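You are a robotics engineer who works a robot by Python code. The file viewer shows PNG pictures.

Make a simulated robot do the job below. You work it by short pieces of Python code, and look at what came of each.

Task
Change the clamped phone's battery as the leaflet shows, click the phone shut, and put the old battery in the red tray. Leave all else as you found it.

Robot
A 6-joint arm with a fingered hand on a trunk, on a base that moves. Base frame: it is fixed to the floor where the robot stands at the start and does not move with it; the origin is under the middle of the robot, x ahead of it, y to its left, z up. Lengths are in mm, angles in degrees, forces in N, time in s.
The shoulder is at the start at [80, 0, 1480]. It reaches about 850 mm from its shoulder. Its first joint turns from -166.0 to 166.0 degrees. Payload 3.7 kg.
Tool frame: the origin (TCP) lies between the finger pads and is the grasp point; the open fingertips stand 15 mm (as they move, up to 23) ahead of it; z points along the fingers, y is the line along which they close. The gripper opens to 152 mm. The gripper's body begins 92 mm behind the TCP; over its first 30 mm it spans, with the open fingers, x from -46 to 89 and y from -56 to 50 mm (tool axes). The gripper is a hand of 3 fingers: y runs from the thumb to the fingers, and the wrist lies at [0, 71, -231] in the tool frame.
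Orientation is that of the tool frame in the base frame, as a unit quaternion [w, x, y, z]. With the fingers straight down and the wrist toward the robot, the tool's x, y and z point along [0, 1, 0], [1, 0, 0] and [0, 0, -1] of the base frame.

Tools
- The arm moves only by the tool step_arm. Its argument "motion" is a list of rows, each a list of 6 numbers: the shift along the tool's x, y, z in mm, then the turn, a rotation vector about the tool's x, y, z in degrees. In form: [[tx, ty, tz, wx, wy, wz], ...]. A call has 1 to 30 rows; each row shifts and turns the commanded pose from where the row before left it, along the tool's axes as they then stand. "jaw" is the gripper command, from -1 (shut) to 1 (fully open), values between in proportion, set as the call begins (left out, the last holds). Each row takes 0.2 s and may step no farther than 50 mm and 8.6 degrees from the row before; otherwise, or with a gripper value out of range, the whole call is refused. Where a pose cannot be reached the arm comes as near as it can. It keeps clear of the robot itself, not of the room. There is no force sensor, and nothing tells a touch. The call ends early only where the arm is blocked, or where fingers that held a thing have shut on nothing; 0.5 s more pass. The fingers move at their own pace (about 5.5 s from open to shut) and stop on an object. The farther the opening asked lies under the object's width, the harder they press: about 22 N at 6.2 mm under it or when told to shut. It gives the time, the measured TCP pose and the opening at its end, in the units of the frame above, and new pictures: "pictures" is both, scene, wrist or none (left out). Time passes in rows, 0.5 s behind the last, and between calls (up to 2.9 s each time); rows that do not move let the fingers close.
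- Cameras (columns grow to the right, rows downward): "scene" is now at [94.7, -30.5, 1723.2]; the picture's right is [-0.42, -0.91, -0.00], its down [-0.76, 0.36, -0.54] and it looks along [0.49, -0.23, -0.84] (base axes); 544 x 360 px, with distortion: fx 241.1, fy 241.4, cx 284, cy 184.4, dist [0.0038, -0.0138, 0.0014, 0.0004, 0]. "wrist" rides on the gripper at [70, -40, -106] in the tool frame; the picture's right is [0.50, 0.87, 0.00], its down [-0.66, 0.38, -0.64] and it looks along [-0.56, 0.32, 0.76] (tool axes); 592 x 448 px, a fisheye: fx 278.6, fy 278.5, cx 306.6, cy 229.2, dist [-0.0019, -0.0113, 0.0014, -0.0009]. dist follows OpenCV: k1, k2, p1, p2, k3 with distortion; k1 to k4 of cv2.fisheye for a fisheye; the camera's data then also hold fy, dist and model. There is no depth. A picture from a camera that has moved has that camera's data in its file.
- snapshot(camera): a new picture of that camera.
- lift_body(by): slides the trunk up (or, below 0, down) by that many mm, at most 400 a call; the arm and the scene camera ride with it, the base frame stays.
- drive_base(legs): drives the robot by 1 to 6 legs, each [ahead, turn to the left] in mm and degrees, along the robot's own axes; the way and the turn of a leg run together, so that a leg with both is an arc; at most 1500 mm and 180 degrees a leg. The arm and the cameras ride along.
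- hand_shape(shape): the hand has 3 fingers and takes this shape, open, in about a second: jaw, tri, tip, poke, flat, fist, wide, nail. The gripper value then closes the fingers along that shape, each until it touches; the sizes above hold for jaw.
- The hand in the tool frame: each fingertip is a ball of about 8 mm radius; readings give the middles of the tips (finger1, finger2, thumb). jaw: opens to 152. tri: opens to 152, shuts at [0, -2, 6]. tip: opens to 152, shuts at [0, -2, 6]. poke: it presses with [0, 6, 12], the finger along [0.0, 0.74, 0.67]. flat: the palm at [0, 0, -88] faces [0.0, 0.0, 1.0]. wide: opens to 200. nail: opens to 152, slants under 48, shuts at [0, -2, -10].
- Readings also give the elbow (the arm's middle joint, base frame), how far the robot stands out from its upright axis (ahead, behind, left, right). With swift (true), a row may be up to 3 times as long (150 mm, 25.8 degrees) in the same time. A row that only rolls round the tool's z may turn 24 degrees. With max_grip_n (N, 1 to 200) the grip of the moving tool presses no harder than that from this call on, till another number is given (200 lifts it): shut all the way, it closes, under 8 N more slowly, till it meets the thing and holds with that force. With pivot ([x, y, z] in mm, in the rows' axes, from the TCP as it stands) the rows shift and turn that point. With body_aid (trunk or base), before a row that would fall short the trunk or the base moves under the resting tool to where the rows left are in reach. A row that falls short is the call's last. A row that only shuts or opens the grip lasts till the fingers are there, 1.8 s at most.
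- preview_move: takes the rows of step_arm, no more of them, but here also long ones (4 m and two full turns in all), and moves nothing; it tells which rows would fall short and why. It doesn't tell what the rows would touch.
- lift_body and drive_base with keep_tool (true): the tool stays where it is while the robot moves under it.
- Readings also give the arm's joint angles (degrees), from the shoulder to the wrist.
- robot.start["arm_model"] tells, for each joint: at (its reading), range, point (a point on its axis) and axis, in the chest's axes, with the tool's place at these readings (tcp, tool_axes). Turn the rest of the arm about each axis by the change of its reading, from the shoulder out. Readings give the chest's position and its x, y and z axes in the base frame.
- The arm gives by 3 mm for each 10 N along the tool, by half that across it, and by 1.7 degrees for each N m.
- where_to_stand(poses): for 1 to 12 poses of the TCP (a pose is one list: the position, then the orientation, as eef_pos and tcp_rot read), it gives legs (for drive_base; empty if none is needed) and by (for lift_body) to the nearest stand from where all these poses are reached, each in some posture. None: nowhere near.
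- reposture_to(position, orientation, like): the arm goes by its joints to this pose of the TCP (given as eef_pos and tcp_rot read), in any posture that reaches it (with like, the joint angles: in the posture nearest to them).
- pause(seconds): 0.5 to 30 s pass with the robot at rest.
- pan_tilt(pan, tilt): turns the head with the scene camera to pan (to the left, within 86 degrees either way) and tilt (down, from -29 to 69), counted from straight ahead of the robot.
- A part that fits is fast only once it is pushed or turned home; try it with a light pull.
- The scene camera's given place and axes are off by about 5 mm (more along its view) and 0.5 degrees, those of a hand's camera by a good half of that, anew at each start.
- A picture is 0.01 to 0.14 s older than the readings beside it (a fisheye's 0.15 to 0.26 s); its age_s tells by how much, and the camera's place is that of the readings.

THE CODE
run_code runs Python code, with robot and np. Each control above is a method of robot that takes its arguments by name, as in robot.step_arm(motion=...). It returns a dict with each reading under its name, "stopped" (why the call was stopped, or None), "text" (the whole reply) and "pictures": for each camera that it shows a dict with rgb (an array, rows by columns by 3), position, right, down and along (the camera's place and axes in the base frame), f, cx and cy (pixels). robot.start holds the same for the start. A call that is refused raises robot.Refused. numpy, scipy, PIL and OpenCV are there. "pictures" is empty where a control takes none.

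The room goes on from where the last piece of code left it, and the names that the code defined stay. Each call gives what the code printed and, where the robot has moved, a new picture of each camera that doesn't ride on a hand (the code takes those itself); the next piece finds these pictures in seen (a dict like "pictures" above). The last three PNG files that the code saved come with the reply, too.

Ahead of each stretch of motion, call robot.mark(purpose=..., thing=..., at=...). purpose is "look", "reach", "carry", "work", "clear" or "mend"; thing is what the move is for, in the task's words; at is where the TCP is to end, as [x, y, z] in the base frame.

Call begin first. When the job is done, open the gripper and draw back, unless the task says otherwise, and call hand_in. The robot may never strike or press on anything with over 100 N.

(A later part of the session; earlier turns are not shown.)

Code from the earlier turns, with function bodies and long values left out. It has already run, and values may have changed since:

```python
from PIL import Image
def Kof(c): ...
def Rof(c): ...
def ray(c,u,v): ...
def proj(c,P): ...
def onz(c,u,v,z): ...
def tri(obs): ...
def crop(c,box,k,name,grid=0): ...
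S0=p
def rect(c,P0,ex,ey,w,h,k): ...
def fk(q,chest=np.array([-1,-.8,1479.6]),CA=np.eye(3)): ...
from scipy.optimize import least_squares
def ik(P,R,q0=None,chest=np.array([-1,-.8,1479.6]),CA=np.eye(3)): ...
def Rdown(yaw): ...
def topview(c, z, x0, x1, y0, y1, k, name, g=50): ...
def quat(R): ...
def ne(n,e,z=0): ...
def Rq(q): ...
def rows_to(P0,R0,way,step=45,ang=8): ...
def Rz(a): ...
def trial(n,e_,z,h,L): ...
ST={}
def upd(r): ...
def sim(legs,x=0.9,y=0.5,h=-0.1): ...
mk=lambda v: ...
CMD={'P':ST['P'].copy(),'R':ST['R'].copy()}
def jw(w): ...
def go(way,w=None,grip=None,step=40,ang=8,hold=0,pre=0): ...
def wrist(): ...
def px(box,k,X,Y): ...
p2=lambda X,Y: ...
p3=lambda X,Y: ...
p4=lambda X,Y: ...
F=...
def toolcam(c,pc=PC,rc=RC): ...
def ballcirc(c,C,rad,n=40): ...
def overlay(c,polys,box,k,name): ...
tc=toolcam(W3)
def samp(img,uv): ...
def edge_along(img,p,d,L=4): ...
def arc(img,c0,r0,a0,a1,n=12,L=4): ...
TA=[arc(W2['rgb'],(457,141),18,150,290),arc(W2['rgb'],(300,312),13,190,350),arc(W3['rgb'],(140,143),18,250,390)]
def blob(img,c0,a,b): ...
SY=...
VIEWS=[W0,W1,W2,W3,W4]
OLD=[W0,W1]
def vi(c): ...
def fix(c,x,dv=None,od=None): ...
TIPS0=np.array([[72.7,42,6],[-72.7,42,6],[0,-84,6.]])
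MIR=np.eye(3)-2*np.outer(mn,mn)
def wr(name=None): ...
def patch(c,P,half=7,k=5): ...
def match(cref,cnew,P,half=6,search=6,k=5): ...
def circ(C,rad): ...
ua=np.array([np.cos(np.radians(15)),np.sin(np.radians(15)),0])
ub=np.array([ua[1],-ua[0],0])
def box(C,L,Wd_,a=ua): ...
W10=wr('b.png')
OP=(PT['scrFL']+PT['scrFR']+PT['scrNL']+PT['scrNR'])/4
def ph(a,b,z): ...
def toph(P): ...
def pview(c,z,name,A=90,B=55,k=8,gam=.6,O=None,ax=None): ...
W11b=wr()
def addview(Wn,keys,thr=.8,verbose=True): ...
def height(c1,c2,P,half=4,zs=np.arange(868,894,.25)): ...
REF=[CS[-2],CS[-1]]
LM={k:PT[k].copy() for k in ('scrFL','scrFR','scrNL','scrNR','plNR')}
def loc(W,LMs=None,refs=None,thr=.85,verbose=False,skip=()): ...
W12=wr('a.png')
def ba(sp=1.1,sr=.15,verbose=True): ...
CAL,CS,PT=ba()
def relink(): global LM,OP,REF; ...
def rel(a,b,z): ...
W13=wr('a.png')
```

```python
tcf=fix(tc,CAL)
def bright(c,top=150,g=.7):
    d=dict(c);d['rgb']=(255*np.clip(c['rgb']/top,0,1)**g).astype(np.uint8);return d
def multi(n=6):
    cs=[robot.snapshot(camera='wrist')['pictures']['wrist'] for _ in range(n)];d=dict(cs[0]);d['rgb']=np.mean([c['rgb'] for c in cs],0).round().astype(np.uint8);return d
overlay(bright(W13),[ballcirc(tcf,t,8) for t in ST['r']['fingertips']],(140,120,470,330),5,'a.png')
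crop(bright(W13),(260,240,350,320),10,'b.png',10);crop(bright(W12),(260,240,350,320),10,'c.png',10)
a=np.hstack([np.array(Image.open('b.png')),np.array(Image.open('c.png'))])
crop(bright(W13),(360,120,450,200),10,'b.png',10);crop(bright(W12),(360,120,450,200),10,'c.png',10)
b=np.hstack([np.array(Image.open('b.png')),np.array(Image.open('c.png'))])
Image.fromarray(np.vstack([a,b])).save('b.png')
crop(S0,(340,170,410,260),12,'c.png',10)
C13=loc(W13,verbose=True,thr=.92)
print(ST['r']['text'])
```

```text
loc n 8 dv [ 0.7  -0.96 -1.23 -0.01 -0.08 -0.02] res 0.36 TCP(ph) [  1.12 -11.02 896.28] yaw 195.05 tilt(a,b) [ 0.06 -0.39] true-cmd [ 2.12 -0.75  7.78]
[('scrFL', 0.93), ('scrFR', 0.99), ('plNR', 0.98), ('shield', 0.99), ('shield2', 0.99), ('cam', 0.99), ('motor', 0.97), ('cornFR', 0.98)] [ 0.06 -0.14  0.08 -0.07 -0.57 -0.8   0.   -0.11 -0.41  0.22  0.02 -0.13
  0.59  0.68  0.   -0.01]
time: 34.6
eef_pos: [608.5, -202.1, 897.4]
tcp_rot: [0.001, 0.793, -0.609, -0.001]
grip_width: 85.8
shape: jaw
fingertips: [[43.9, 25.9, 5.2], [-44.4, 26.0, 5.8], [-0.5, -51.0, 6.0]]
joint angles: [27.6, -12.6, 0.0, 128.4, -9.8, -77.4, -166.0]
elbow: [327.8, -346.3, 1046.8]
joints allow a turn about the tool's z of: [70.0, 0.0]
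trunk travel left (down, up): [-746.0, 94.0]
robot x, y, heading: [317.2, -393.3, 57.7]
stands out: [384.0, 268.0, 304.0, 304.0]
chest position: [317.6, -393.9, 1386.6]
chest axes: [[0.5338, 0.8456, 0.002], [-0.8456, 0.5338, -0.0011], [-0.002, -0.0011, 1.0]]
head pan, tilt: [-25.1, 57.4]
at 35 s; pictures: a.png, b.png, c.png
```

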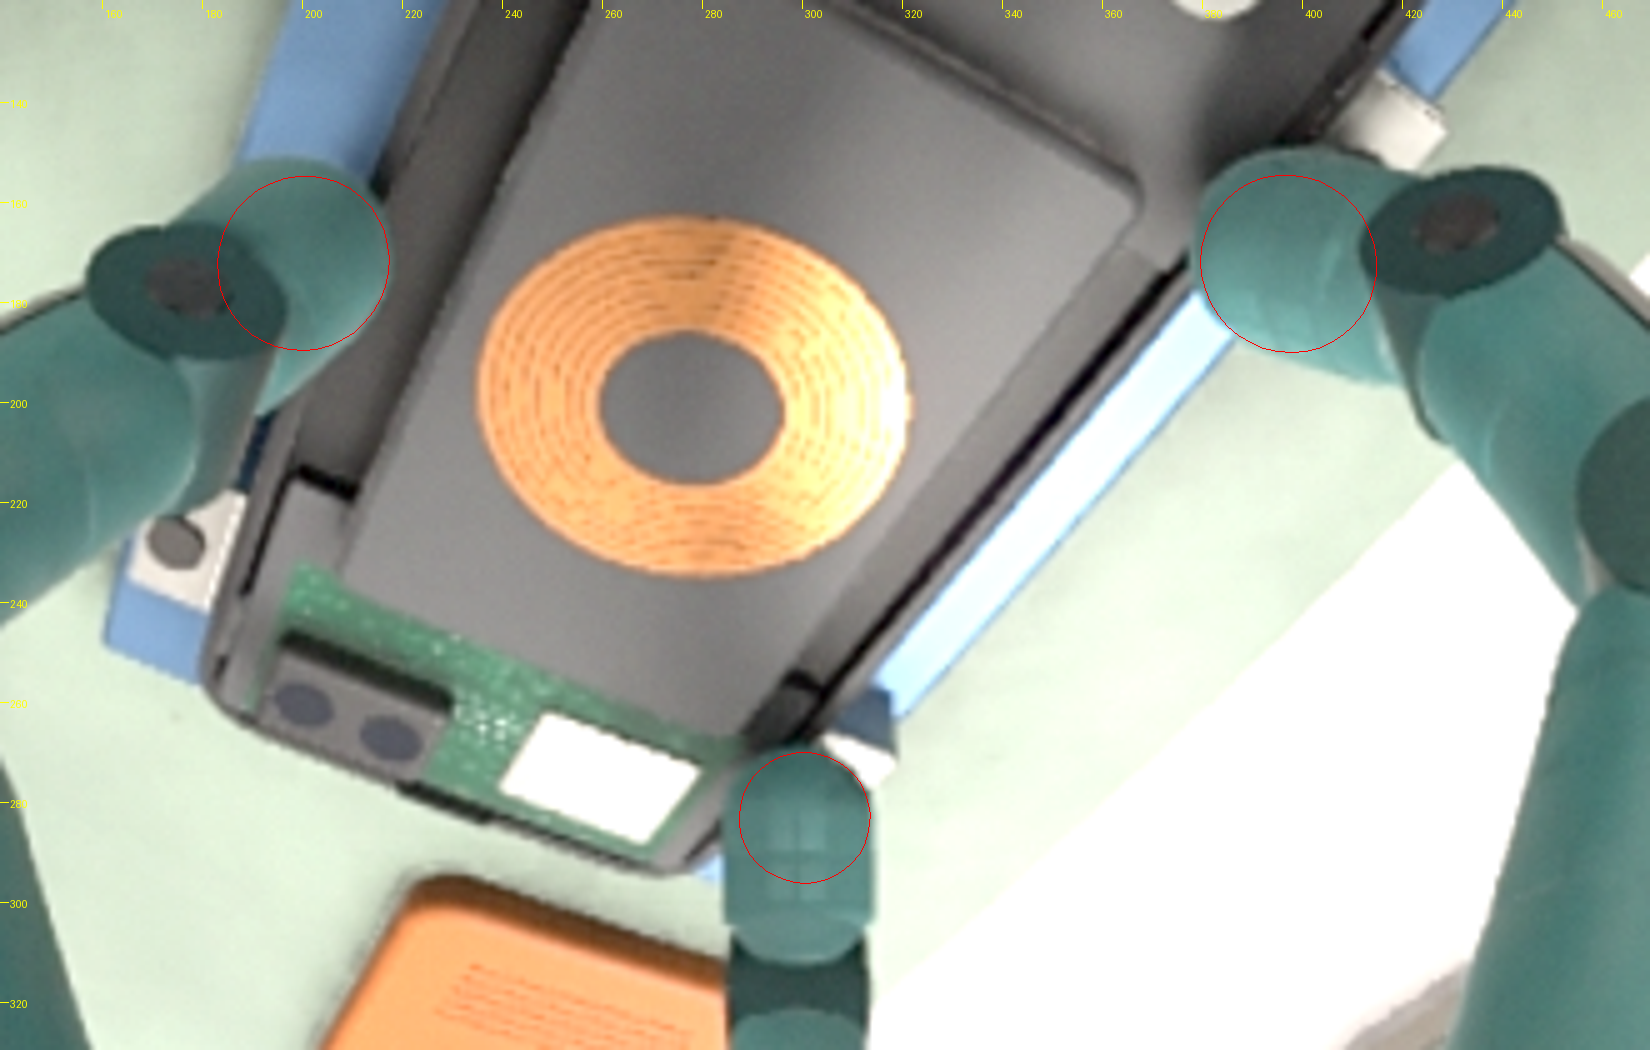

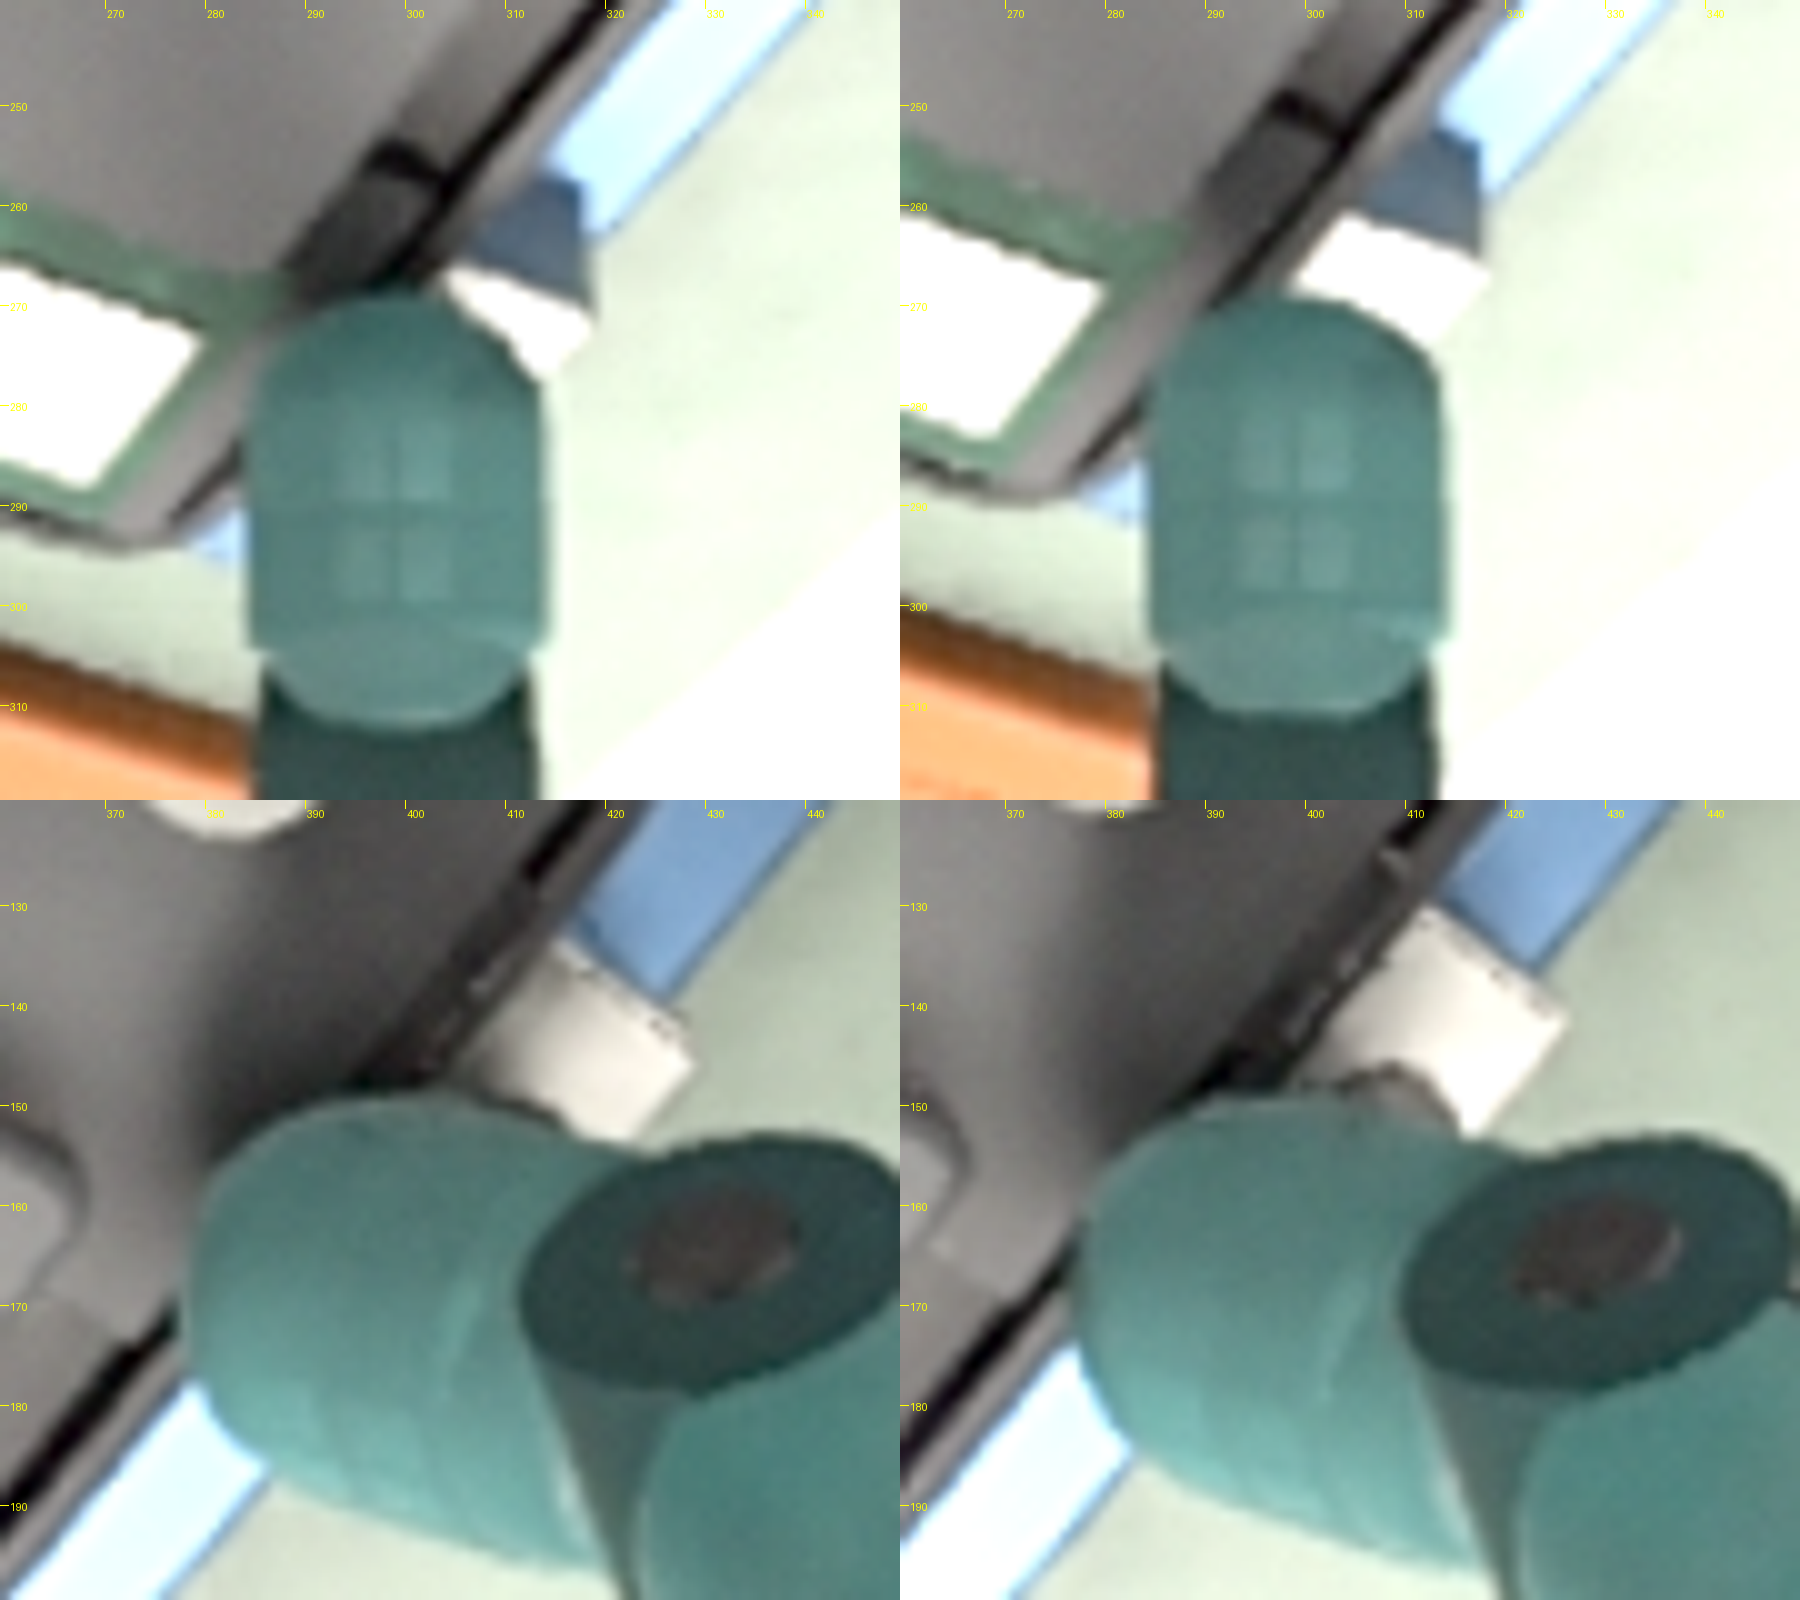

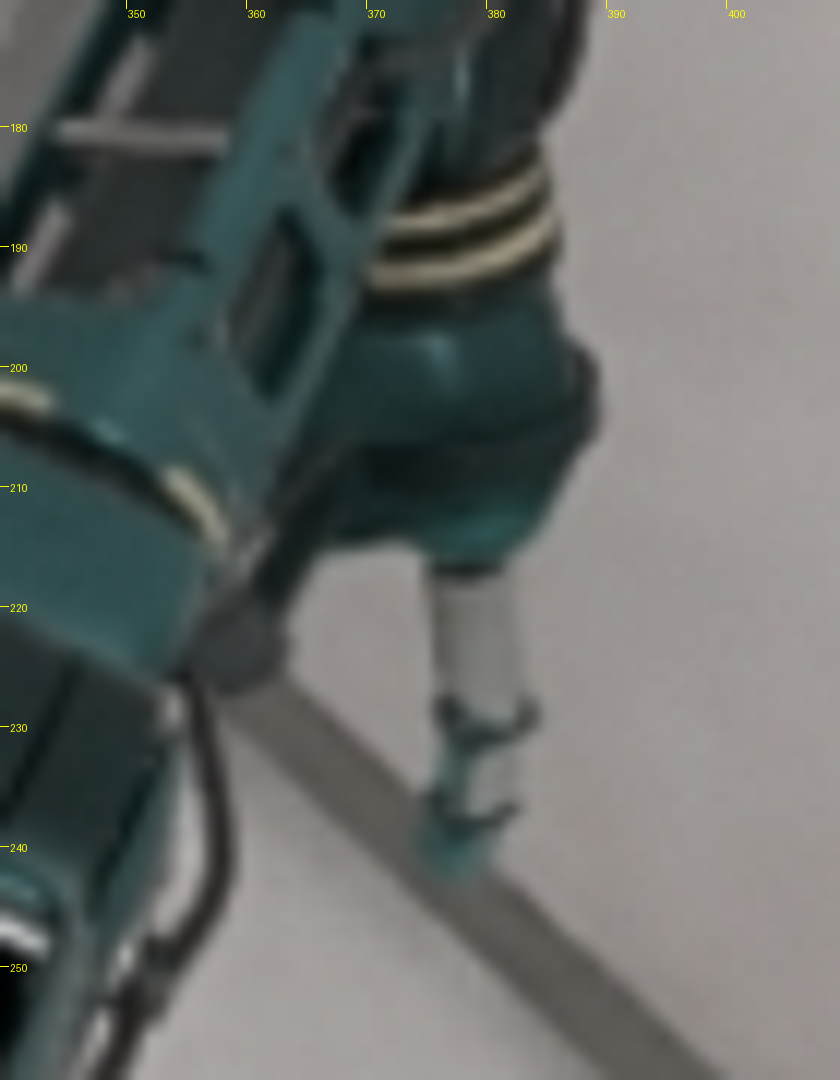

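```python
def ba(sp=1.1,sr=.15,verbose=False,prior=(-1.1,.4)):
    keys=list(F);nV=len(VIEWS)
    x0=np.r_[CAL,9,np.zeros(3),np.zeros(6*nV),np.concatenate([PT[k] if k in PT else tri(F[k])[0] for k in keys])]
    OB=[[(j,u,v) for j,k in enumerate(keys) for c,u,v in F[k] if c is V] for V in VIEWS]
    OB=[(np.array([o[0] for o in ob],int),np.array([o[1:] for o in ob])) for ob in OB]
    c0=dict(tc);c0.update(right=np.array([1.,0,0]),down=np.array([0,1.,0]),along=np.array([0,0,1.]))
    TD=[np.array([ray(c0,u,v)[1] for u,v in pts]) for pts in TA];SD=[(ray(c0,*a)[1],ray(c0,*b)[1],68 if a[1]>200 else 105) for a,b in SY]
    def cams(x): return [fix(v,x,x[10+6*i:16+6*i],x[7:10] if any(v is o for o in OLD) else None) for i,v in enumerate(VIEWS)]
    def f(x):
        res=[x[:3]/3,[(x[2]-prior[0])/prior[1]],x[3:6]/.3,[(x[6]-8.3)/1],x[7:10]/[4,4,.7],(x[10:10+6*nV].reshape(-1,6)/[sp,sp,sp,sr,sr,sr]).ravel()]
        t=fix(tc,x);o=t['position'];Rt=Rof(t)
        for i,(C,D) in enumerate(zip(TIPS0,TD)): res.append((np.linalg.norm(np.cross(C-o,D@Rt.T),axis=1)-x[6]-(.7 if i==1 else 0))/1.5)
        for a,b,D in SD: res.append(np.cross(o+D*Rt@a-MIR@o,MIR@Rt@b)/.4)
        Ps=x[10+6*nV:].reshape(-1,3)
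        for c,(j,uv) in zip(cams(x),OB):
            if len(j): res.append(((proj(c,Ps[j])-uv)/.4).ravel())
        return np.concatenate(res)
    s=least_squares(f,x0,loss='soft_l1',f_scale=2.5);x=s.x
    sd=np.sqrt(np.diag(np.linalg.inv(s.jac.T@s.jac)))
    with np.printoptions(precision=2):
        print('cal',x[:10],'\nsd',sd[:10],'rms',np.sqrt(np.mean(s.fun**2)),'cam',fix(tc,x)['position'])
        if verbose: print(x[10:10+6*nV].reshape(-1,6))
    return x[:6],cams(x),dict(zip(keys,x[10+6*nV:].reshape(-1,3)))
addview(W13,['scrFR','scrFL','plNR','shield','shield2','cam','motor','cornFR'],verbose=False)
CAL,CS,PT=ba(verbose=True);relink();tcf=fix(tc,CAL)
C13=loc(W13,thr=.92)
def height(c1,c2,P,half=4,rng=14):
    uv=proj(c1,P)[0];best=[]
    for z in np.arange(P[2]-rng,P[2]+rng,.25):
        Q=onz(c1,*uv,z);a=patch(c1,Q,half,4).astype(float).mean(2);b=patch(c2,Q,half,4).astype(float).mean(2)
        best.append((np.corrcoef(a.ravel(),b.ravel())[0,1],Q))
    s,Q=max(best,key=lambda t:t[0]);return round(float(s),2),toph(Q)
for nm,(a,b,h) in dict(corner=(40,24,4),corner2=(40,-24,4),deckFR=(33,32,3),deckNR=(33,-30,3),coilR=(21,0,3),coilL=(-21,0,3)).items():
    print(nm,height(CS[7],CS[9],ph(a,b,888),h))
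```

```text
cal [ 3.05 -1.79 -0.39  0.15  0.31 -0.01  7.72 -1.45 -1.26 -0.12] 
sd [0.39 0.79 0.47 0.18 0.16 0.11 0.37 1.98 1.4  0.34] rms 0.5420479949431419 cam [  72.92  -38.16 -105.14]
[[ 0.   -0.35 -0.14 -0.03  0.05  0.01]
 [-0.11  0.25  0.62  0.01 -0.07 -0.04]
 [ 0.43 -0.22 -0.39 -0.01 -0.06 -0.09]
 [ 0.83 -0.03 -0.03  0.01 -0.08  0.01]
 [-1.07  0.74 -0.2   0.05  0.07 -0.05]
 [-0.49 -1.22 -0.3  -0.09  0.01 -0.04]
 [-0.4  -0.39  0.08 -0.06  0.06  0.05]
 [-0.09 -0.05 -1.13  0.08 -0.02  0.06]
 [-0.88  2.9  -0.08  0.09  0.08  0.02]
 [ 1.28 -0.11  3.94  0.04 -0.01  0.09]
 [ 0.53 -0.74 -0.79 -0.04 -0.07 -0.01]]
OP [ 622.1 -200.5  882. ]
   loc n 8 dv [ 0.6  -0.8  -1.01  0.01 -0.05 -0.02] res 0.17 TCP(ph) [  0.2  -11.67 896.53] yaw 195.05 tilt(a,b) [ 0.04 -0.41] true-cmd [ 1.91 -0.83  8.03]
corner (0.84, array([ 39.8,  24. , 889.5]))
corner2 (0.8, array([ 39.8, -23.4, 890. ]))
deckFR (0.97, array([ 33.4,  32.2, 882. ]))
deckNR (0.82, array([ 33.5, -32.2, 881.8]))
coilR (0.78, array([ 21. ,   0.2, 889. ]))
coilL (0.98, array([-20.7,   0.2, 889.2]))
at 35 s; pictures: none, as the robot has not moved
```

```python
go([(rel(1.6,0,5.3),195,6)],w=0,grip=12,hold=2)
W14=wr('a.png');C14=loc(W14,thr=.92)
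pview(C14,889.2,'b.png',gam=.5)
```

```text
t 35.7 P [ 609.7 -202.4  897.6] yaw 194.9 tilt [-0.4  0. ] w 76.5 q [27.8, -12.6, 0.0, 128.7, -9.7, -77.7, -166.2] chest [317.5, -393.1, 1387.3] stop None
   err [-1.9  0.8  3.8] [ 0.   0.4 -0.1] tips [[44.2, 24.3, 6.7], [-42.9, 24.6, 5.5], [-1.0, -42.0, 6.2]]
    ["joints allow a turn about the tool's z of: [70.0, 0.0]"]
   cam-derived TCP [ 610.8 -202.4  898.1] yaw 195.06 tilt [-0.5 -0.1]
   loc n 8 dv [ 0.07 -1.66 -0.91  0.03 -0.09 -0.05] res 0.42 TCP(ph) [  0.48 -11.55 897.15] yaw 195.01 tilt(a,b) [-0.06 -0.4 ] true-cmd [ 0.58 -0.71  3.35]
at 36 s; pictures: scene, a.png, b.png
```

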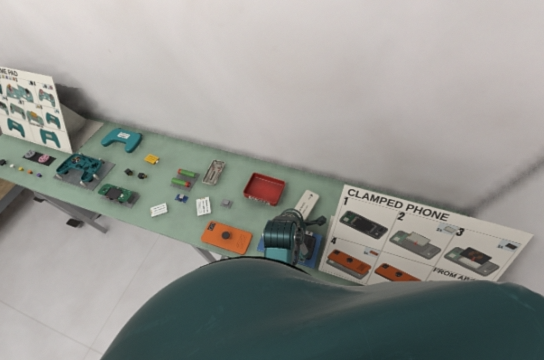

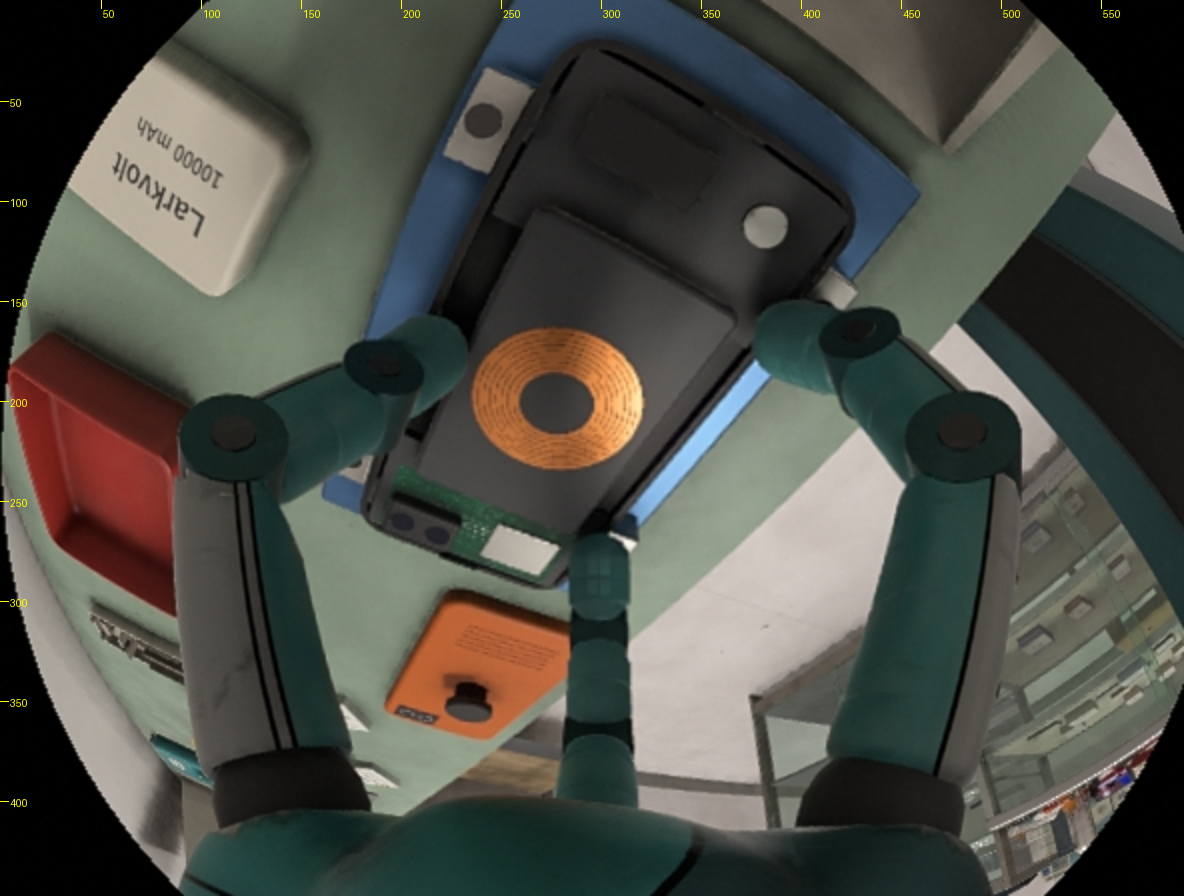

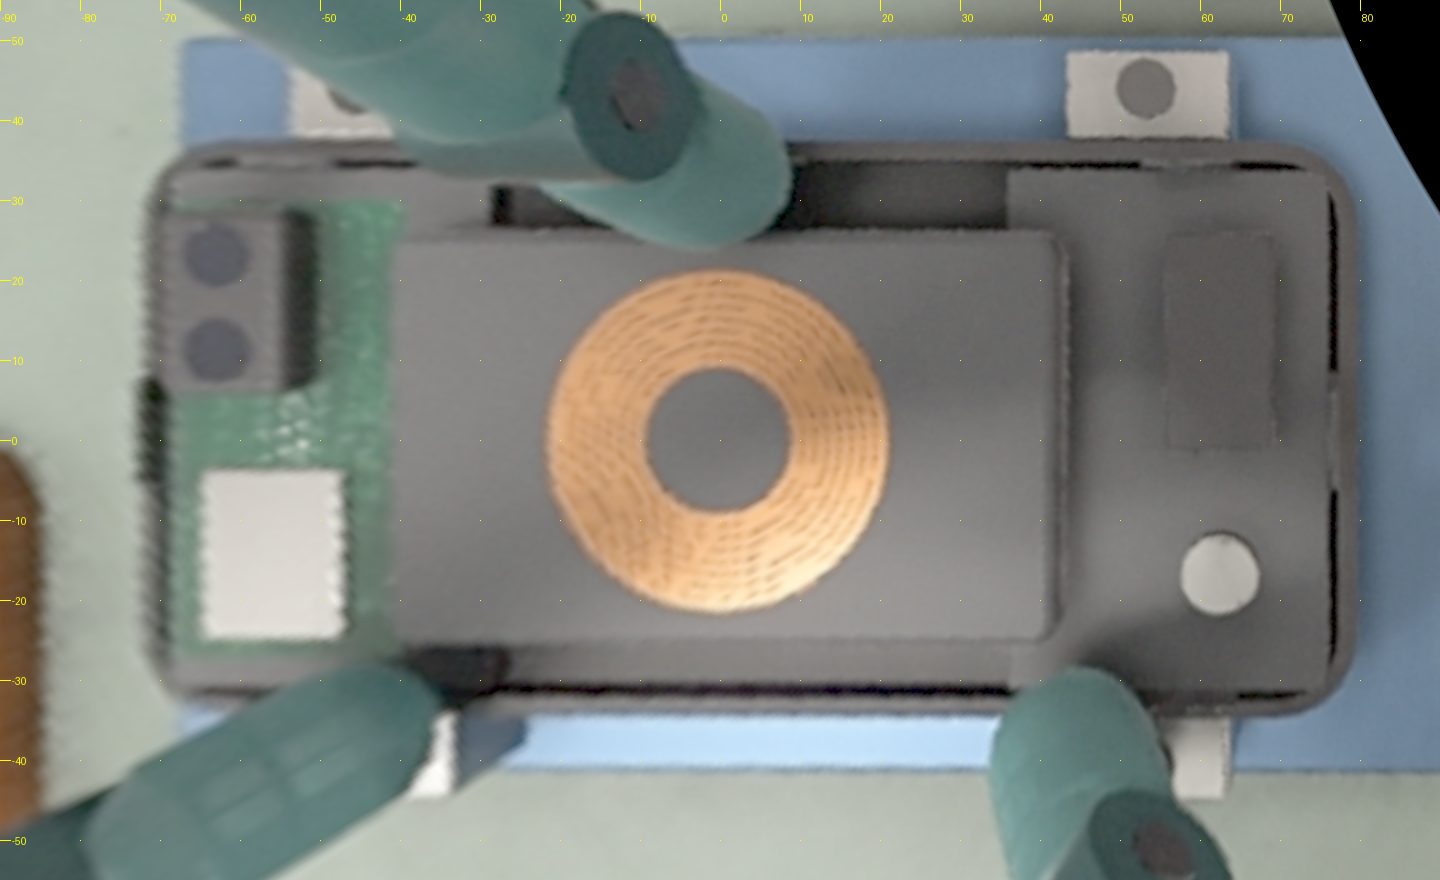

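```python
go([(rel(0,0,2.8),195,6)],w=0,hold=1)
W15=wr('a.png');C15=loc(W15,thr=.92)
pview(C15,889.2,'b.png',gam=.5)
```

```text
t 36.6 P [ 609.9 -202.4  897.9] yaw 194.8 tilt [-0.3 -0.2] w 73.3 q [27.6, -12.7, 0.0, 129.0, -10.0, -77.8, -166.0] chest [319.3, -393.5, 1385.6] stop None
   err [-1.7  0.8  1.3] [-0.2  0.3 -0.2] tips [[43.1, 24.1, 5.7], [-35.4, 20.7, 6.5], [0.5, -44.1, 5.1]]
    ["joints allow a turn about the tool's z of: [70.0, 0.0]"]
   cam-derived TCP [ 612.  -203.4  899.6] yaw 195.08 tilt [-0.3 -0.2]
   loc n 8 dv [-0.69 -0.53 -1.91 -0.15  0.02 -0.1 ] res 1.46 TCP(ph) [  0.66 -11.29 897.51] yaw 194.98 tilt(a,b) [ 0.27 -0.36] true-cmd [ 0.77 -0.46  0.91]
at 37 s; pictures: scene, a.png, b.png
```

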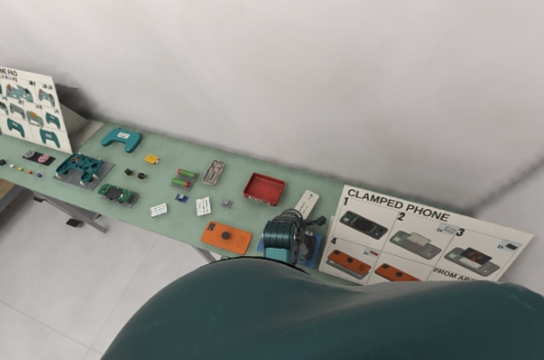

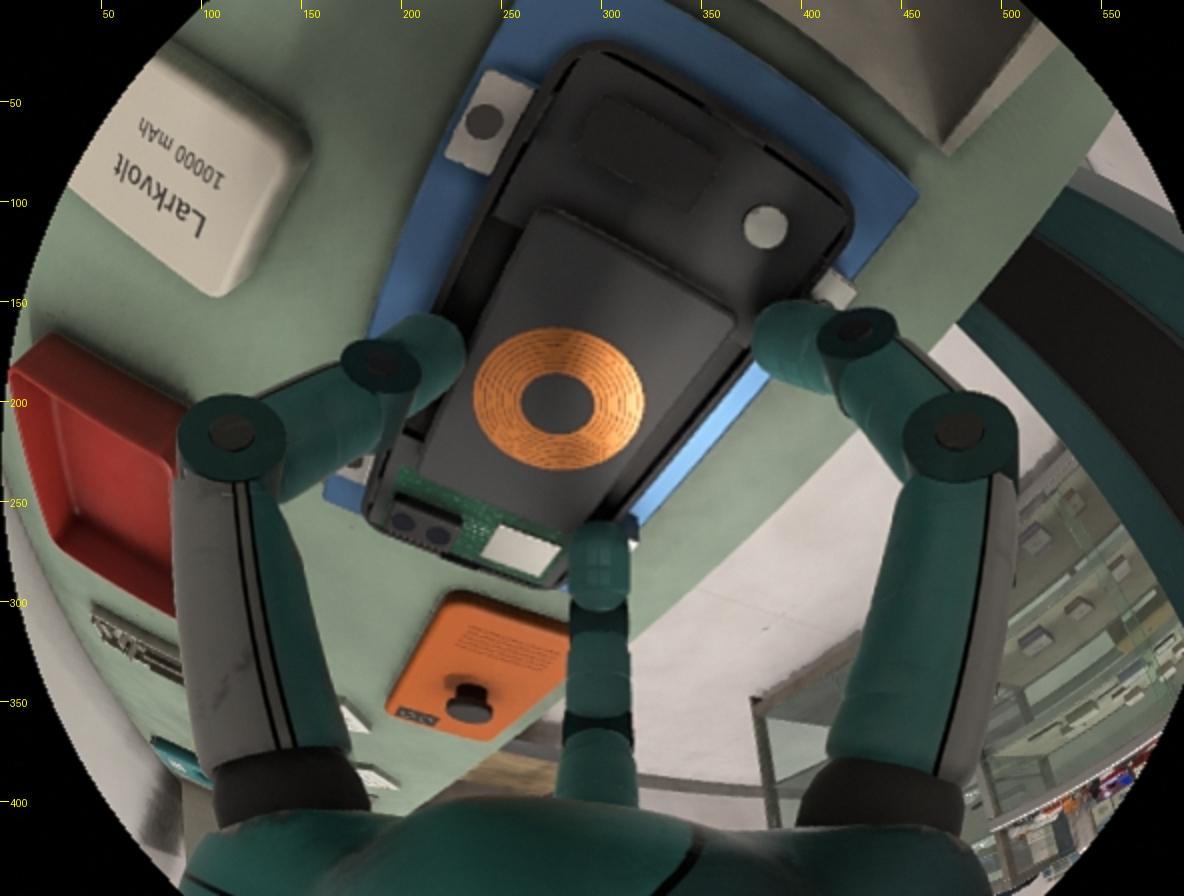

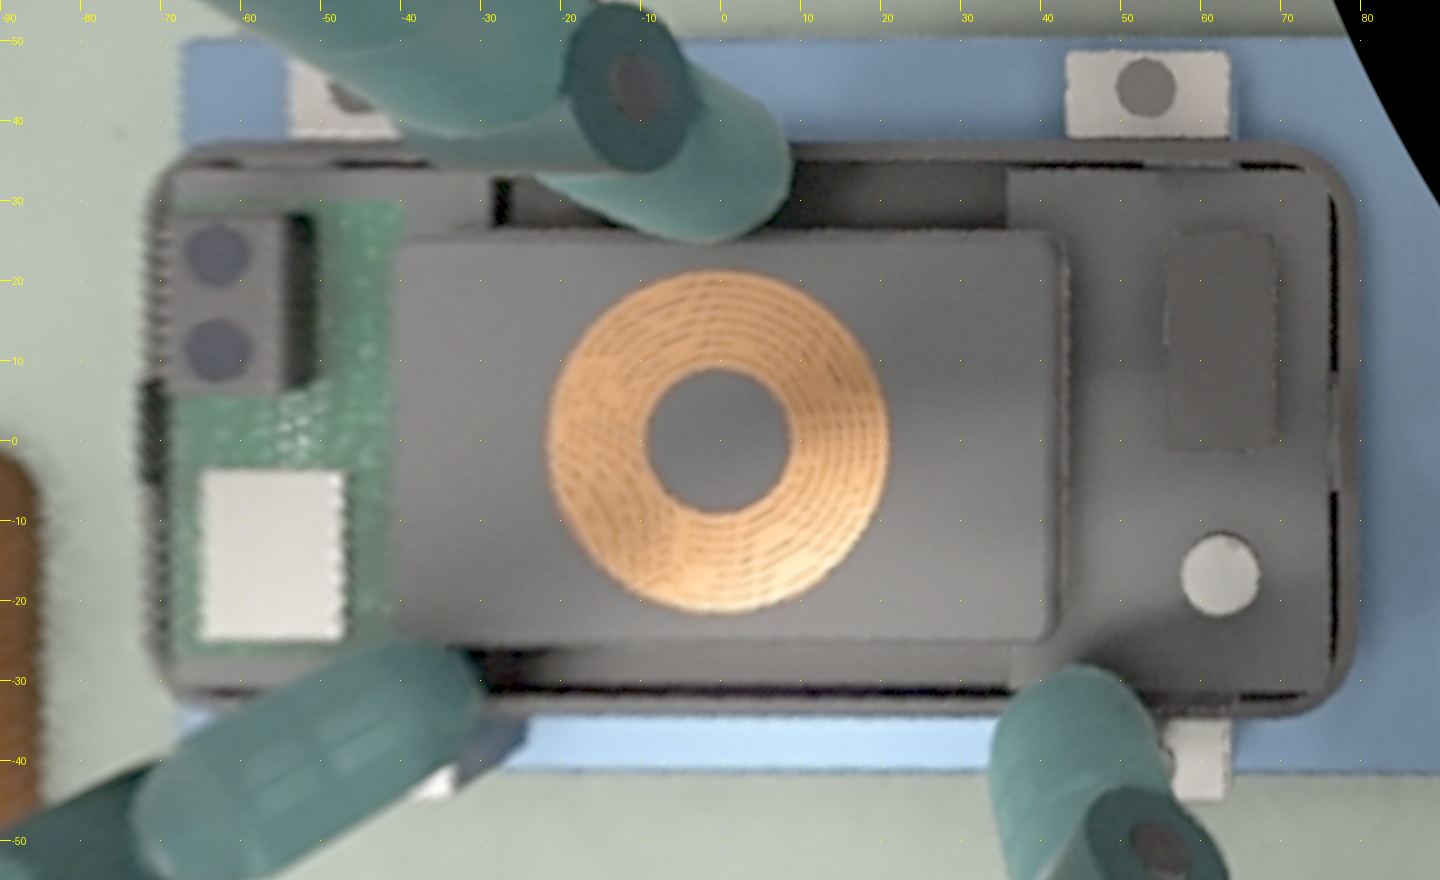

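```python
go([(rel(0,0,1.4),195,6)],w=0,hold=1)
W15=wr('a.png');C15=loc(W15,thr=.92,skip=('scrFL',))
pview(C15,889.2,'b.png',gam=.5)
```

```text
t 37.5 P [ 610.3 -203.6  898.3] yaw 195.0 tilt [-0.2  0.1] w 70.7 q [28.0, -12.9, 0.0, 129.2, -9.4, -77.6, -166.4] chest [318.8, -393.3, 1385.6] stop None
   err [-1.3 -0.4  0.3] [ 0.1  0.2 -0. ] tips [[42.6, 25.0, 7.4], [-33.1, 18.8, 6.9], [0.5, -44.1, 5.1]]
    ["joints allow a turn about the tool's z of: [70.0, 0.0]"]
   cam-derived TCP [ 611.4 -203.6  899.6] yaw 195.22 tilt [-0.2  0. ]
   loc n 8 dv [-0.55 -0.19 -1.49 -0.07 -0.01 -0.07] res 0.73 TCP(ph) [  0.32 -11.61 898.08] yaw 195.15 tilt(a,b) [-0.02 -0.21] true-cmd [ 0.42 -0.78  0.08]
at 37 s; pictures: scene, a.png, b.png
```

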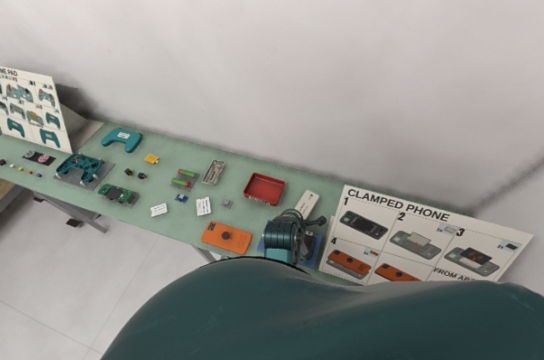

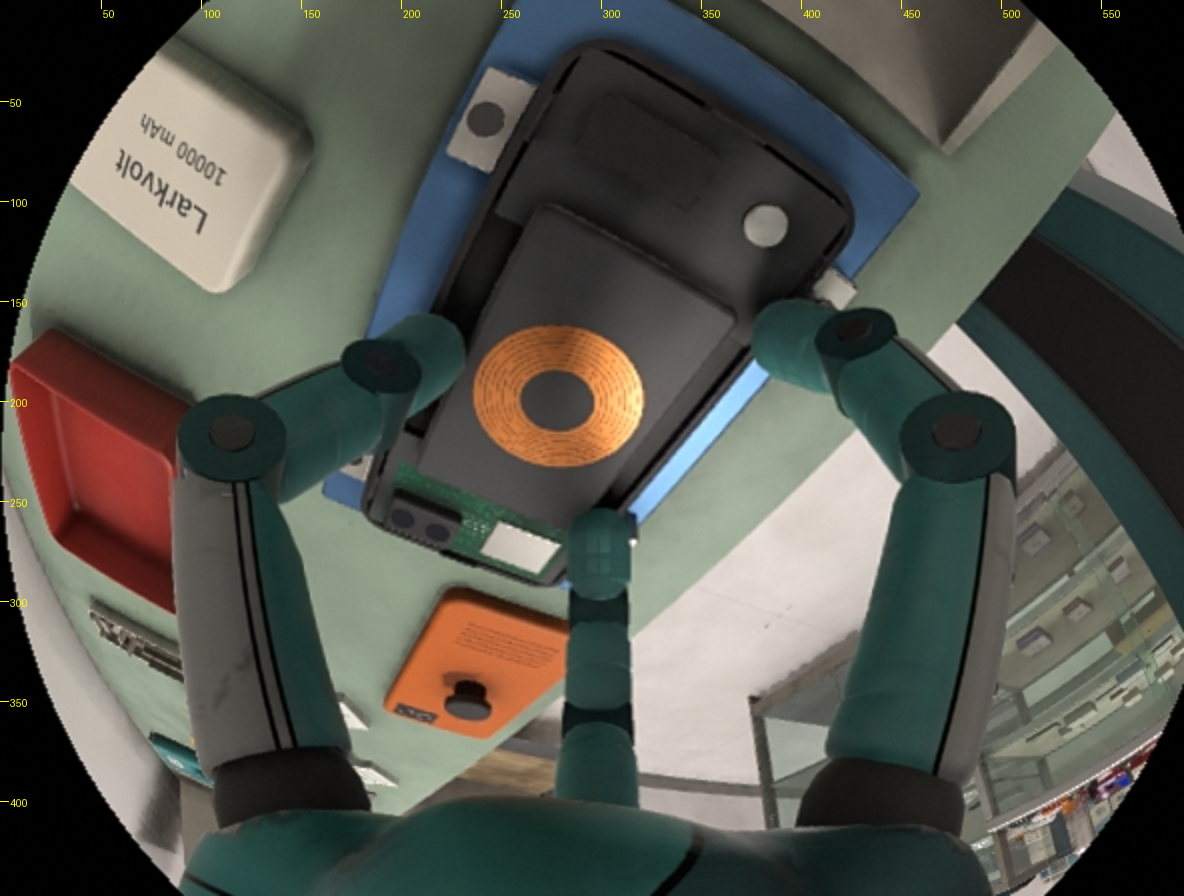

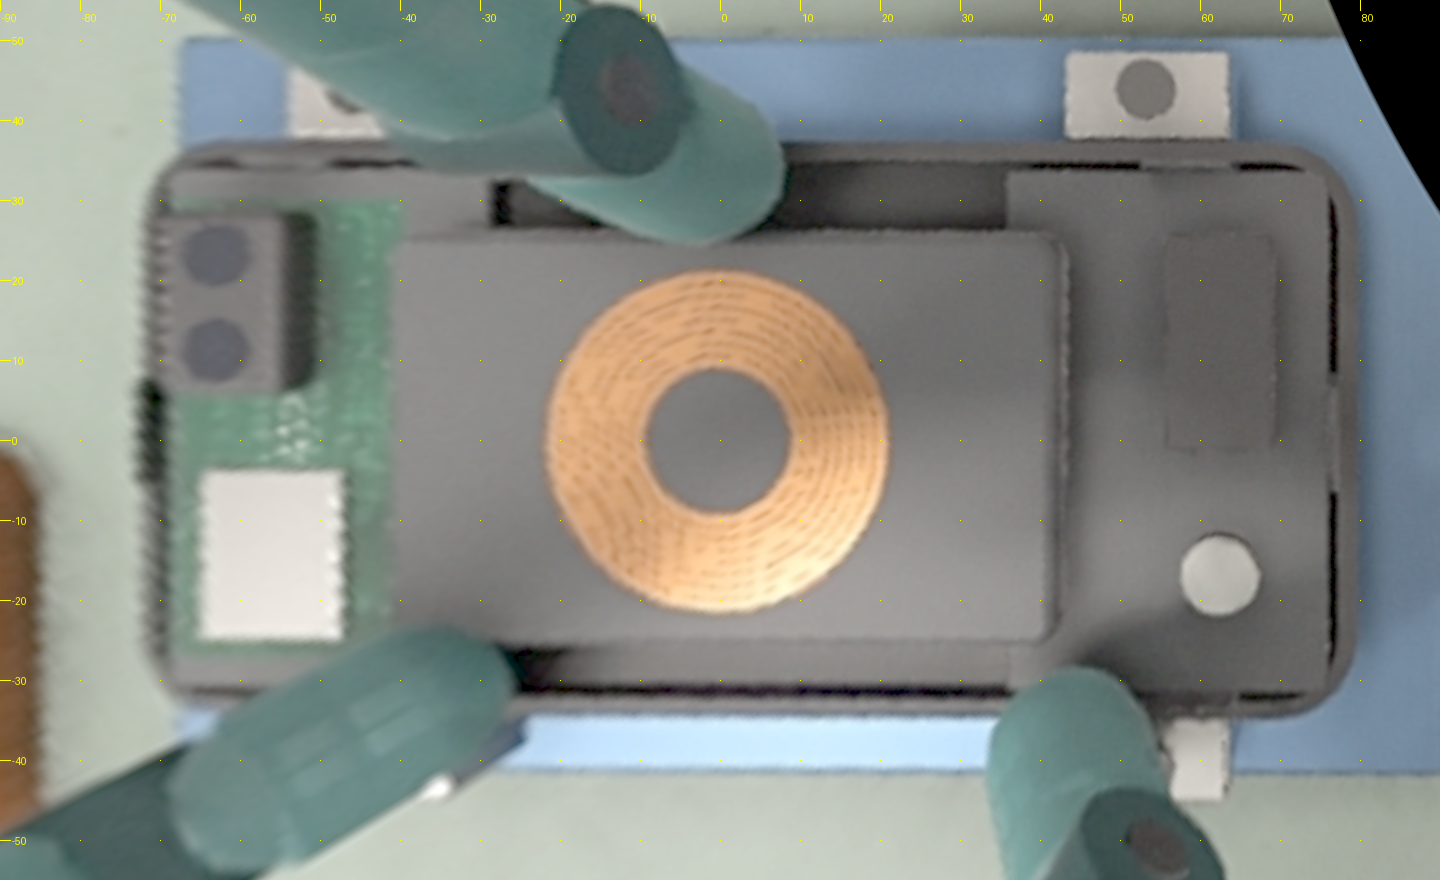

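```python
robot.mark(purpose='mend',thing="grip on the coil plate",at=list(map(float,CMD['P'])))
go([],w=84,hold=1)
W16=wr();C16=loc(W16,thr=.92,skip=('scrFL',));pview(C16,889.2,'a.png',gam=.5)
go([],w=0,hold=1)
W17=wr('c.png');C17=loc(W17,thr=.92,skip=('scrFL',));pview(C17,889.2,'b.png',gam=.5)
```

```text
t 38.3 P [ 610.  -204.1  898.4] yaw 194.9 tilt [-0.1  0.1] w 84.5 q [28.0, -12.9, 0.0, 129.0, -9.6, -77.3, -166.3] chest [319.6, -393.2, 1385.6] stop None
   err [-1.6 -0.9  0.4] [ 0.1  0.1 -0.1] tips [[43.6, 24.8, 6.4], [-45.2, 25.6, 6.1], [-0.3, -50.4, 5.7]]
    ["joints allow a turn about the tool's z of: [70.0, 0.0]"]
   cam-derived TCP [ 611.4 -204.1  898.9] yaw 195.03 tilt [-0.2  0.1]
   loc n 7 dv [ 0.49 -0.17 -1.55 -0.12 -0.06 -0.02] res 0.33 TCP(ph) [  1.16 -10.7  897.13] yaw 195.00 tilt(a,b) [ 0.03 -0.16] true-cmd [ 1.26  0.13 -0.87]
t 42.0 P [ 608.5 -203.5  899.4] yaw 195.0 tilt [-0.3  0.2] w 61.5 q [27.9, -13.0, 0.0, 129.3, -9.4, -77.5, -166.3] chest [317.8, -392.1, 1385.5] stop None
   err [-3.1 -0.3  1.4] [ 0.2  0.3 -0. ] tips [[32.3, 17.9, 5.7], [-30.9, 18.3, 6.8], [0.8, -42.2, 6.3]]
    ["joints allow a turn about the tool's z of: [70.0, 0.0]"]
   cam-derived TCP [ 609.8 -203.   898.7] yaw 195.08 tilt [-0.2  0.2]
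   loc n 7 dv [-0.05 -1.01 -0.84 -0.04 -0.02  0.02] res 0.27 TCP(ph) [  0.3  -12.87 897.75] yaw 195.10 tilt(a,b) [-0.19 -0.09] true-cmd [ 0.4  -2.04 -0.25]
at 42 s; pictures: scene, a.png, c.png, b.png
```

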